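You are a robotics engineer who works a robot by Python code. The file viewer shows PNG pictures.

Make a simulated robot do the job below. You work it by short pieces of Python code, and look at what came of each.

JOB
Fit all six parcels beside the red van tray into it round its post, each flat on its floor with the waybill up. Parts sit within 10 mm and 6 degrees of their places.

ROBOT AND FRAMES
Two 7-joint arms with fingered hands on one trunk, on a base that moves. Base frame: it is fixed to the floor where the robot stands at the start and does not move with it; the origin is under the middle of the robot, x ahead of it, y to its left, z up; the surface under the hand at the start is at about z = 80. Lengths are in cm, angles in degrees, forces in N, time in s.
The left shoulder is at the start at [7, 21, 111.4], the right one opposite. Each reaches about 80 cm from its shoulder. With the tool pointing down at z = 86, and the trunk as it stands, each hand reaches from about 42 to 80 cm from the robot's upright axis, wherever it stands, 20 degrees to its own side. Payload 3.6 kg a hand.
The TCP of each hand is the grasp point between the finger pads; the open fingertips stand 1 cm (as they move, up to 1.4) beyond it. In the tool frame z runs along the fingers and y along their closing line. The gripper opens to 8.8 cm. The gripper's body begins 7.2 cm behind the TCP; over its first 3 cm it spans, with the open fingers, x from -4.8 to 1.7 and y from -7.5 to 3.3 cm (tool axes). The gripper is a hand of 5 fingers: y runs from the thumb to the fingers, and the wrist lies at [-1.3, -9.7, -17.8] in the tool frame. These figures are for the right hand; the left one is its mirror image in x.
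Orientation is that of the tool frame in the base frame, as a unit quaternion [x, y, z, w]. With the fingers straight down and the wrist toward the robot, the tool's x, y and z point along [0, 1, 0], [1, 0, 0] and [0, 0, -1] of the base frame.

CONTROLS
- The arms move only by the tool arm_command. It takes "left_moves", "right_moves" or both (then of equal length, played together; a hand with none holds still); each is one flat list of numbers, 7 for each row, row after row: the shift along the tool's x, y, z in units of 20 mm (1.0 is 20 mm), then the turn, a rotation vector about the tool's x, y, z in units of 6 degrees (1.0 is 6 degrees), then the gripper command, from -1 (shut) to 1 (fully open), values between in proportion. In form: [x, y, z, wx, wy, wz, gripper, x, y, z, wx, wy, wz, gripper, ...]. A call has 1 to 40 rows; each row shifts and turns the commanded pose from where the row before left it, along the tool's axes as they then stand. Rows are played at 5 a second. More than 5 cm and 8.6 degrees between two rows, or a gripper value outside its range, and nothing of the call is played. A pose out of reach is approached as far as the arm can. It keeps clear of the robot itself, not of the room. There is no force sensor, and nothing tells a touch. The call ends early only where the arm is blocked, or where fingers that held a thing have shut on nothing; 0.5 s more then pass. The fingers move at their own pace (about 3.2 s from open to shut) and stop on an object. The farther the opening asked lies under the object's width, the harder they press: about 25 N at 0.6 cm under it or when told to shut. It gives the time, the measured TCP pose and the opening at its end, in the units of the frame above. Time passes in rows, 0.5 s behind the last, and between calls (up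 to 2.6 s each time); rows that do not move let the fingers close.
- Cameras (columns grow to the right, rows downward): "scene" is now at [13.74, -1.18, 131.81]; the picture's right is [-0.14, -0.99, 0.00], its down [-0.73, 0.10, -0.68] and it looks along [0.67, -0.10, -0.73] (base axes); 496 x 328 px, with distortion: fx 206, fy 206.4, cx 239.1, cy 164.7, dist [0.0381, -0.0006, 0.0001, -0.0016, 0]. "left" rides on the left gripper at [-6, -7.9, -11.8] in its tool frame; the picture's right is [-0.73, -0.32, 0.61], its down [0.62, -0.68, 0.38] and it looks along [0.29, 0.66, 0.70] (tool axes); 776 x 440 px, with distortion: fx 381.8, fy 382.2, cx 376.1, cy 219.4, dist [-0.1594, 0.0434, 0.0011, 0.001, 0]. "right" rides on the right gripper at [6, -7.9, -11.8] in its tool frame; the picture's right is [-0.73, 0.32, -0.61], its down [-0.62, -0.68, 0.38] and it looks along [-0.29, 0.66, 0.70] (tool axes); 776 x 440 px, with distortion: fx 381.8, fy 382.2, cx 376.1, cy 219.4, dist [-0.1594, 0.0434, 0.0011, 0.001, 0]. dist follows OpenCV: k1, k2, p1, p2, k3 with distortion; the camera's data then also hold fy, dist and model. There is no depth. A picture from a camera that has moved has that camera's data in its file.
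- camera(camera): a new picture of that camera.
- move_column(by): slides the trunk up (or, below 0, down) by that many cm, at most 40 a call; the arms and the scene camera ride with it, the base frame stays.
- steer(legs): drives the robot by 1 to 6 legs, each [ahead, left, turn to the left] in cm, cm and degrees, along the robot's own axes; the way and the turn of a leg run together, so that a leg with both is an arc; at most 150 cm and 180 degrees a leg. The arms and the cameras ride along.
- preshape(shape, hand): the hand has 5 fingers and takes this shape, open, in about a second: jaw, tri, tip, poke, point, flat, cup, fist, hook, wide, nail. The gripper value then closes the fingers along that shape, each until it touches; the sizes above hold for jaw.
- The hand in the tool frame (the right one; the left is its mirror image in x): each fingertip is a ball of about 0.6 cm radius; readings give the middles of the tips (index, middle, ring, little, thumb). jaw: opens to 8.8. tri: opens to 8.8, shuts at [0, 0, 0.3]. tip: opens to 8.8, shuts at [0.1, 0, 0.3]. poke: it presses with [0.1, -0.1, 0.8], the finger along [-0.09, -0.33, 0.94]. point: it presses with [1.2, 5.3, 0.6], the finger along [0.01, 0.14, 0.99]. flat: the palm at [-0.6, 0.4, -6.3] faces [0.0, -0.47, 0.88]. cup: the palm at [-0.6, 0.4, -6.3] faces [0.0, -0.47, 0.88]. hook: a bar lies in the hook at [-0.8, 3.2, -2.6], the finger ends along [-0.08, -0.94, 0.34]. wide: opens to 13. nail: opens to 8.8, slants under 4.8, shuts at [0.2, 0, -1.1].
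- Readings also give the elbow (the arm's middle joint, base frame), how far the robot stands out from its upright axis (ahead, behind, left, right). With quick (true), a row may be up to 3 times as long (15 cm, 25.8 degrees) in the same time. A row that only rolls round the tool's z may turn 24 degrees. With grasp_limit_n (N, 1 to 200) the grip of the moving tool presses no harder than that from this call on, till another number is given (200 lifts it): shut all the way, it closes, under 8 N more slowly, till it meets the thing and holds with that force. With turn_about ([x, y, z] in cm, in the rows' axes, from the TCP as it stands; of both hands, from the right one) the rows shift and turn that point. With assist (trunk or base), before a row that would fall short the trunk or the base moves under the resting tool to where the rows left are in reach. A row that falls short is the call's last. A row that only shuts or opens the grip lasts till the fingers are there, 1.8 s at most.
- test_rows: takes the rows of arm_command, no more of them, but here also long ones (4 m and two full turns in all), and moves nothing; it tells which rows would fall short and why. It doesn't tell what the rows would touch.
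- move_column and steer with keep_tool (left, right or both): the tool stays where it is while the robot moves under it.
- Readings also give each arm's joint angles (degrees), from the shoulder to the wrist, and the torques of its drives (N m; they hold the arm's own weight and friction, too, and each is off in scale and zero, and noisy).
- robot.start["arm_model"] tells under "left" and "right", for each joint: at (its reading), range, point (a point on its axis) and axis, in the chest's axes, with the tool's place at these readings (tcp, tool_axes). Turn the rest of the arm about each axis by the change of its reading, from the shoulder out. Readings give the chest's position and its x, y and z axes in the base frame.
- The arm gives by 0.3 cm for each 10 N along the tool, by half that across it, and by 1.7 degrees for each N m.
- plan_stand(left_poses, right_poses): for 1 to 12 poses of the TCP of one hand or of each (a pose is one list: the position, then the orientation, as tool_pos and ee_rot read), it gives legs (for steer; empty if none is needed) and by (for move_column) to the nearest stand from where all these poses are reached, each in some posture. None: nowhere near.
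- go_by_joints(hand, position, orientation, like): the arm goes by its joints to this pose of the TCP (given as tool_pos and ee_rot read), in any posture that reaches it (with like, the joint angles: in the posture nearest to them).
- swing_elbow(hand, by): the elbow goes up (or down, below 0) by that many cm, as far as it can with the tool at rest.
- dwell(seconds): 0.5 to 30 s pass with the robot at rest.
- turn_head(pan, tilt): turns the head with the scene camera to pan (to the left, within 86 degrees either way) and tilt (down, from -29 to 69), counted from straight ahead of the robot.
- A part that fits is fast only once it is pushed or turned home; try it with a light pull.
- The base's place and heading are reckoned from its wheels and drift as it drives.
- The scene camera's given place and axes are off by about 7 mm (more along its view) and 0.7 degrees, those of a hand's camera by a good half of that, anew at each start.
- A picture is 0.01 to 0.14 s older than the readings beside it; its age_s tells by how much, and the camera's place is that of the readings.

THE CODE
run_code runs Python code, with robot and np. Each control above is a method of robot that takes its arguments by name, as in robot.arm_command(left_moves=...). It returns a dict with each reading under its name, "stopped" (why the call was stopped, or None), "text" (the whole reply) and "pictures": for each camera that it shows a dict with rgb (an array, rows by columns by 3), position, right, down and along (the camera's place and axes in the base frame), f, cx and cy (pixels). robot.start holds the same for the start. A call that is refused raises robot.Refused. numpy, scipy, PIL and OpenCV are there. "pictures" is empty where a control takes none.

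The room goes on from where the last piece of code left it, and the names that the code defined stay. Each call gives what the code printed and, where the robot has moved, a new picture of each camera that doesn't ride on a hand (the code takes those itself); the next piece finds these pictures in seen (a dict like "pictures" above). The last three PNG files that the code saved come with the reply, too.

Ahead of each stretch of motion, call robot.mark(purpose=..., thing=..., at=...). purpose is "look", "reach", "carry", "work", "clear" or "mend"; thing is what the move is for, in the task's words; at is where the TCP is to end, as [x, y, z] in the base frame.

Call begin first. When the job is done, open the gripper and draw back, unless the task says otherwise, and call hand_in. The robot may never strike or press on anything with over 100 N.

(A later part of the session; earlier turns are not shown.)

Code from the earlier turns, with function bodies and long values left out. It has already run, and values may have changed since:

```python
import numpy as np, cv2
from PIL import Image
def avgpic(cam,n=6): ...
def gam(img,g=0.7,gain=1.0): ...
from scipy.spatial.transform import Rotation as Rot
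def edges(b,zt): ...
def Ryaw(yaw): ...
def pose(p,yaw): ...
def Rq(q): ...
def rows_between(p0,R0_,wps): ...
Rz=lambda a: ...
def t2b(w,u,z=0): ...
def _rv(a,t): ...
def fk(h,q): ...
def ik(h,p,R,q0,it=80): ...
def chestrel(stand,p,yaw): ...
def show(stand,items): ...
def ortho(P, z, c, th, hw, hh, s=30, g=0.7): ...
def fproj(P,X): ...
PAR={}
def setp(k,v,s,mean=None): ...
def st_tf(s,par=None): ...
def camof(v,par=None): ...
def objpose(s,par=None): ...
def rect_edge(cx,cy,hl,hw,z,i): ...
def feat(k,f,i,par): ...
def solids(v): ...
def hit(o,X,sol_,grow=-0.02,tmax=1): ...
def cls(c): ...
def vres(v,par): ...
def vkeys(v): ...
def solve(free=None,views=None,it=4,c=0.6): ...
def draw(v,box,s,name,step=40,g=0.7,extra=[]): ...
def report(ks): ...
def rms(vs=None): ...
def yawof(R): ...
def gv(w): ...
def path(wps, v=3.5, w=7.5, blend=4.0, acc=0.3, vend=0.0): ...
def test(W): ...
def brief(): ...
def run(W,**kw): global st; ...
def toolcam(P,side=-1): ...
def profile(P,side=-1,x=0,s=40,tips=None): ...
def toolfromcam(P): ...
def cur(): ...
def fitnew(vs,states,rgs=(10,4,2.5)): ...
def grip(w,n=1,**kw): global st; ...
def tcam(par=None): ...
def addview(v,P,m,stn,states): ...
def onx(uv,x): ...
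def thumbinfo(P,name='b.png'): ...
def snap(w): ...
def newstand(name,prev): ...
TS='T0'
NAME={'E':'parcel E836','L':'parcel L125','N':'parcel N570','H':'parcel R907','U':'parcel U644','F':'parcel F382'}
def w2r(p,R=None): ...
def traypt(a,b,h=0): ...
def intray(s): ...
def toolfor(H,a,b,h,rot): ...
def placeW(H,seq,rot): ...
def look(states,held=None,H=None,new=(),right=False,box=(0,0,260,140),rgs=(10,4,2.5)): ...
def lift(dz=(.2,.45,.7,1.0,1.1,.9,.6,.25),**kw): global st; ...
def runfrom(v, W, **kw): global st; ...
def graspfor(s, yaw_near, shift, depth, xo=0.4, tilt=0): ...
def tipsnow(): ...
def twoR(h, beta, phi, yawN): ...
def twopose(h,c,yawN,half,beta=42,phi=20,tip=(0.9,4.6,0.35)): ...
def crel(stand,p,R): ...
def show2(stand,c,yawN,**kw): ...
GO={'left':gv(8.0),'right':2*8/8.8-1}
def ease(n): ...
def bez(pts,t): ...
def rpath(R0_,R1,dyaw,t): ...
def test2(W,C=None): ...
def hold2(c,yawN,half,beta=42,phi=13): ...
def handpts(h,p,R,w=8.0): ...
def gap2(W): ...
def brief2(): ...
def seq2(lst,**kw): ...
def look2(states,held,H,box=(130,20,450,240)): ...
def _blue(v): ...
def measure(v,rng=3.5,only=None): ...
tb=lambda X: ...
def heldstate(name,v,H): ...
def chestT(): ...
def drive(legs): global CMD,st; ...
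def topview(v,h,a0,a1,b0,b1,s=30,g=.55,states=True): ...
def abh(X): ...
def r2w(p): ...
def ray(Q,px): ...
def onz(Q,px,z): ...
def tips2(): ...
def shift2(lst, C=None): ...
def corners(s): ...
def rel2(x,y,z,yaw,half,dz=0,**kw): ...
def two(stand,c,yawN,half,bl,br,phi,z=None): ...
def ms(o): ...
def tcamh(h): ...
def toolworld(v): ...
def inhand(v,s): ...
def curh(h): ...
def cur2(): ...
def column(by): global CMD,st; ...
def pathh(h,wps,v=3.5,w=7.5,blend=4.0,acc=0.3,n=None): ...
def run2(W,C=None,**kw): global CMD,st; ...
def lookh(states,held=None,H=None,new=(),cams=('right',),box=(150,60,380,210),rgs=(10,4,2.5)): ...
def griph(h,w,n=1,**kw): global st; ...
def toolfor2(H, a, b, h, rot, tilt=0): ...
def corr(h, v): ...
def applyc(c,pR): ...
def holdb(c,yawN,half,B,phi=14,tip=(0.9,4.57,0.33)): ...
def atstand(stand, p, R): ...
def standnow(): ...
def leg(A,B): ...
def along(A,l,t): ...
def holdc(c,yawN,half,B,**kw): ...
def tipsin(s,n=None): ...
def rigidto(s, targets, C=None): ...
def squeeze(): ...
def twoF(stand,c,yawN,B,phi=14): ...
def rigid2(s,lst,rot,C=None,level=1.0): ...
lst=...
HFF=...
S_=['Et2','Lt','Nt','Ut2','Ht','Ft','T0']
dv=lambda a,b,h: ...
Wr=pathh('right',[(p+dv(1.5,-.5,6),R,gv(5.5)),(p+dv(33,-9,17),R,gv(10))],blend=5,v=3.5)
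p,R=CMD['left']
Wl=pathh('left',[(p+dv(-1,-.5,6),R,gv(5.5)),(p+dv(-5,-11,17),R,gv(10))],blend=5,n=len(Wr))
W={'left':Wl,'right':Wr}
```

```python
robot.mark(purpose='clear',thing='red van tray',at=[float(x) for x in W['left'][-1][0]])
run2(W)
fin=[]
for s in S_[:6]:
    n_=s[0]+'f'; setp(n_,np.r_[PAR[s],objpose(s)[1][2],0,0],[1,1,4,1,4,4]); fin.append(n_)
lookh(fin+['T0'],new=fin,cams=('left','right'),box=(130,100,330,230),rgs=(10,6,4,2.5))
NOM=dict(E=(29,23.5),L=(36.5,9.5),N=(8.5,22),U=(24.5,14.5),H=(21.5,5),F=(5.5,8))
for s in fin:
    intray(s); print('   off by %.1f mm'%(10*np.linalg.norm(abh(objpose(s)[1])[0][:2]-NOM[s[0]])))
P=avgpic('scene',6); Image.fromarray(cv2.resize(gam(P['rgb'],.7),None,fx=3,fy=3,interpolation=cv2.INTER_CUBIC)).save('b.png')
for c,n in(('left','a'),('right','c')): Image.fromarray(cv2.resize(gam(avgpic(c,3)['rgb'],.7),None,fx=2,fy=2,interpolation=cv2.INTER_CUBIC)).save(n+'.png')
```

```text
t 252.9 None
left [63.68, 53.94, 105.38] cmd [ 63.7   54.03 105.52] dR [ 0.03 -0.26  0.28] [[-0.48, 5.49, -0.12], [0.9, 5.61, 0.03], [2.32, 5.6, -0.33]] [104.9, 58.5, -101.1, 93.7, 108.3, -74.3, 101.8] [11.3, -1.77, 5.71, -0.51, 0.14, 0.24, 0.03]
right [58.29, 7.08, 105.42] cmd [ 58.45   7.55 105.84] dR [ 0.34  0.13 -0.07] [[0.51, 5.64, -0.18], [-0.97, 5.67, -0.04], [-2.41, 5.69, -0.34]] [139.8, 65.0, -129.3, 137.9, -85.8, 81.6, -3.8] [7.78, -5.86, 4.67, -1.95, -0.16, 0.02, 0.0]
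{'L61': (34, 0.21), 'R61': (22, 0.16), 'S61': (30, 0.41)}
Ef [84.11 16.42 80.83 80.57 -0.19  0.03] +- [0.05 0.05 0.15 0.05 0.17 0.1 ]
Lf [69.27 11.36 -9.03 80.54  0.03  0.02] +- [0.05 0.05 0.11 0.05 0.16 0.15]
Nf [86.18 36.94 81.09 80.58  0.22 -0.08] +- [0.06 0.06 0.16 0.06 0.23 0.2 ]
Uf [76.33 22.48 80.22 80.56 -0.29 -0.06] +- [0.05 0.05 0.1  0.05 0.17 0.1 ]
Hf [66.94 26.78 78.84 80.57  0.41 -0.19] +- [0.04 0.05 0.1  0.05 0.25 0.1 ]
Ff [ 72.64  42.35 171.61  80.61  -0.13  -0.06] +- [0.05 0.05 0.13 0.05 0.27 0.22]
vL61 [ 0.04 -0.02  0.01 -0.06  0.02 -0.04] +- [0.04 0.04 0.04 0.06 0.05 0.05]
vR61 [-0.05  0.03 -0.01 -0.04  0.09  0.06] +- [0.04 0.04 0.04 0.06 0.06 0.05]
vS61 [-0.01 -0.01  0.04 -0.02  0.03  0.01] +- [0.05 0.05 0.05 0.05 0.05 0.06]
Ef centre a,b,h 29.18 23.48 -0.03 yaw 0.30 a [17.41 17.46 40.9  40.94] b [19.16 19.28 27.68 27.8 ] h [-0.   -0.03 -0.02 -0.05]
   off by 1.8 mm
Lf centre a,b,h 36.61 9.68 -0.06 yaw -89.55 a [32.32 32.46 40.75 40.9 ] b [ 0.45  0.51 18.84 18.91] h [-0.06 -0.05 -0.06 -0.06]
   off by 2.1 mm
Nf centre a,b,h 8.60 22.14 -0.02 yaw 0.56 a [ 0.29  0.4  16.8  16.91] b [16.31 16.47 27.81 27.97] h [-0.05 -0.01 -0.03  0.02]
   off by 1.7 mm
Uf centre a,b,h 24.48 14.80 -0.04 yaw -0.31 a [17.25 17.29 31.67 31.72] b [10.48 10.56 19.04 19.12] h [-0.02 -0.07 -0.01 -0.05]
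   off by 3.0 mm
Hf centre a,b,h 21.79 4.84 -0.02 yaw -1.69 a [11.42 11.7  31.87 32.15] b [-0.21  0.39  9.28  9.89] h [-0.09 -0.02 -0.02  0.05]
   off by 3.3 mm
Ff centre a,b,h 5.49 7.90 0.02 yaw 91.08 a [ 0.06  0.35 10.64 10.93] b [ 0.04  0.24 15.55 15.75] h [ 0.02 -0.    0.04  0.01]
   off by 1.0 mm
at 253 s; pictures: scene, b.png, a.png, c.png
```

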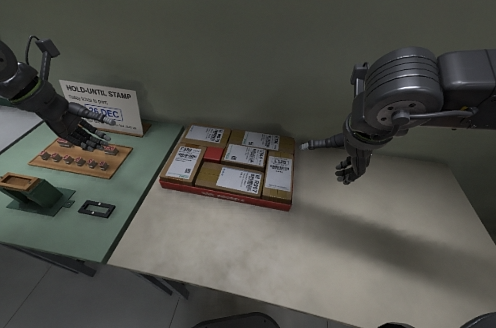

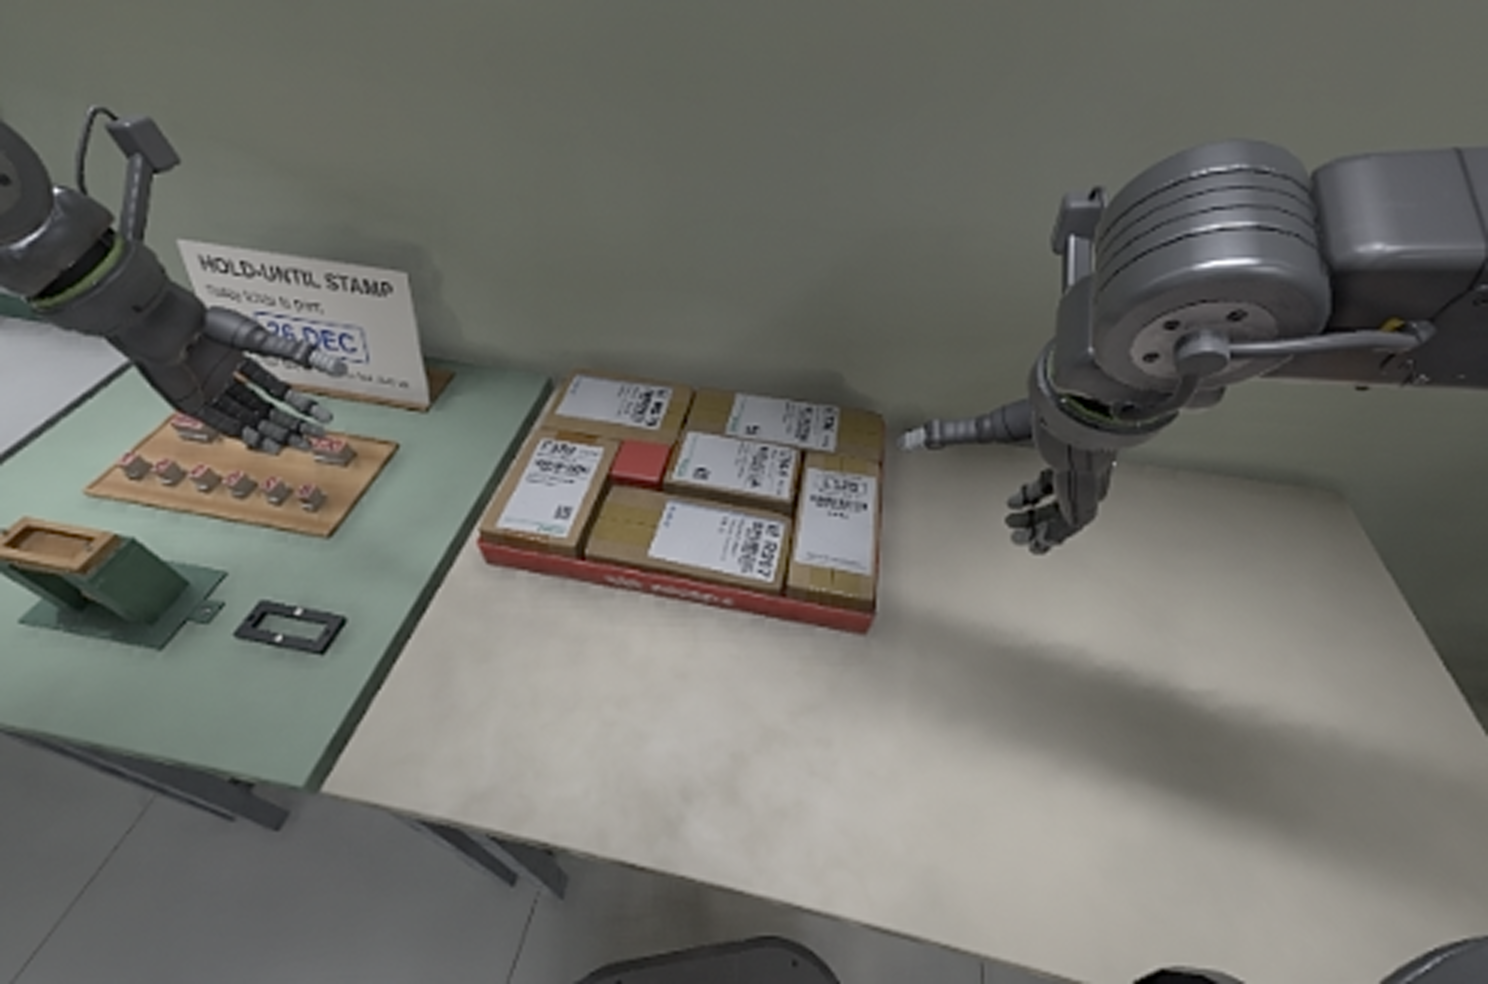

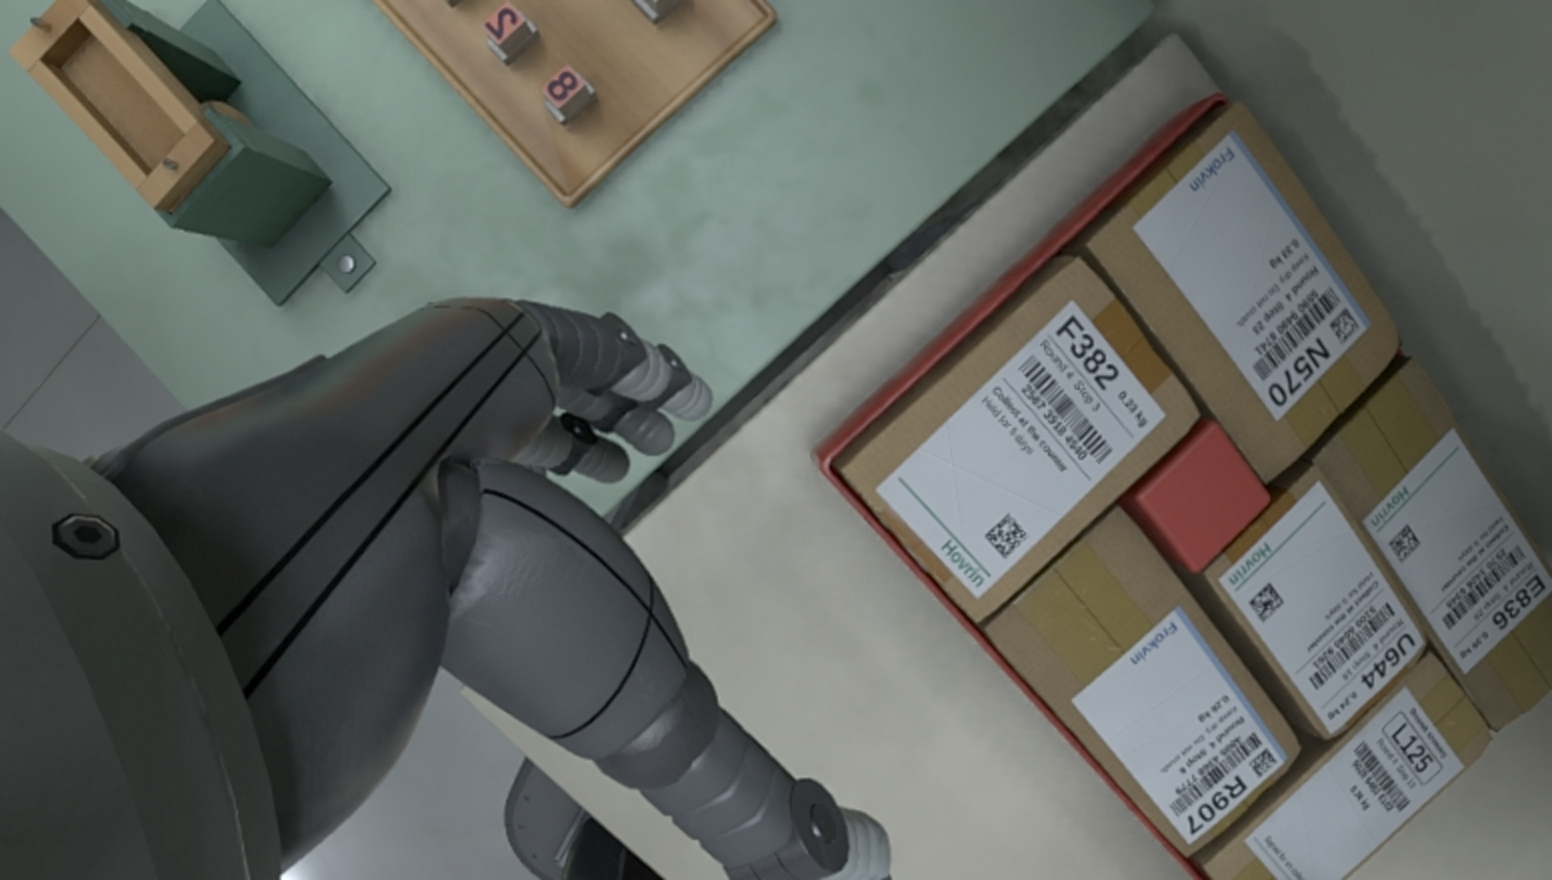

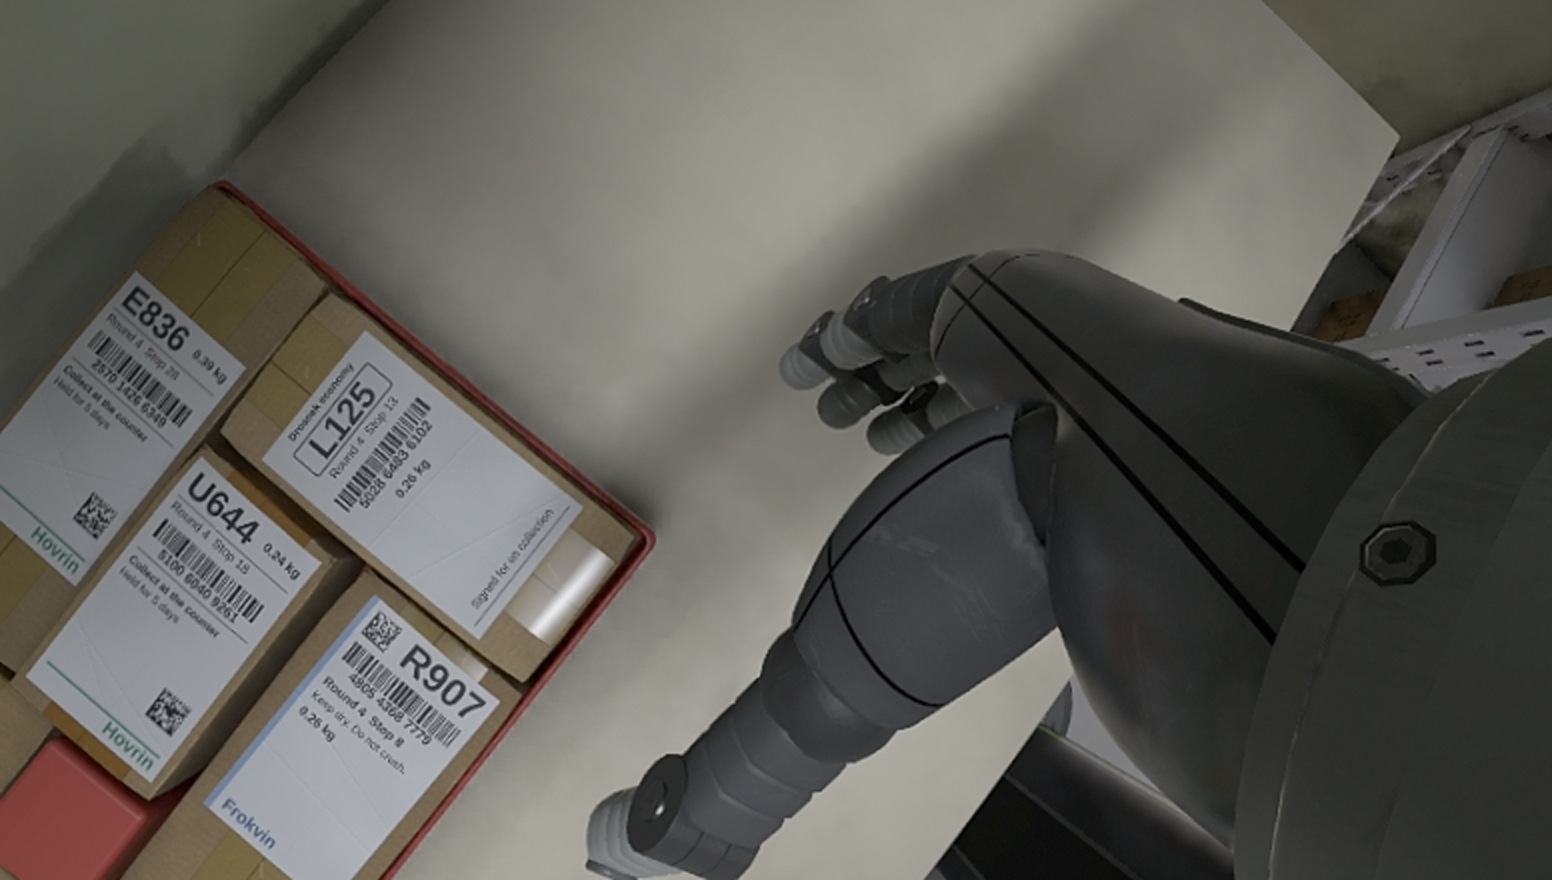

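Request:
hand_in()

```text
Handed in.
```

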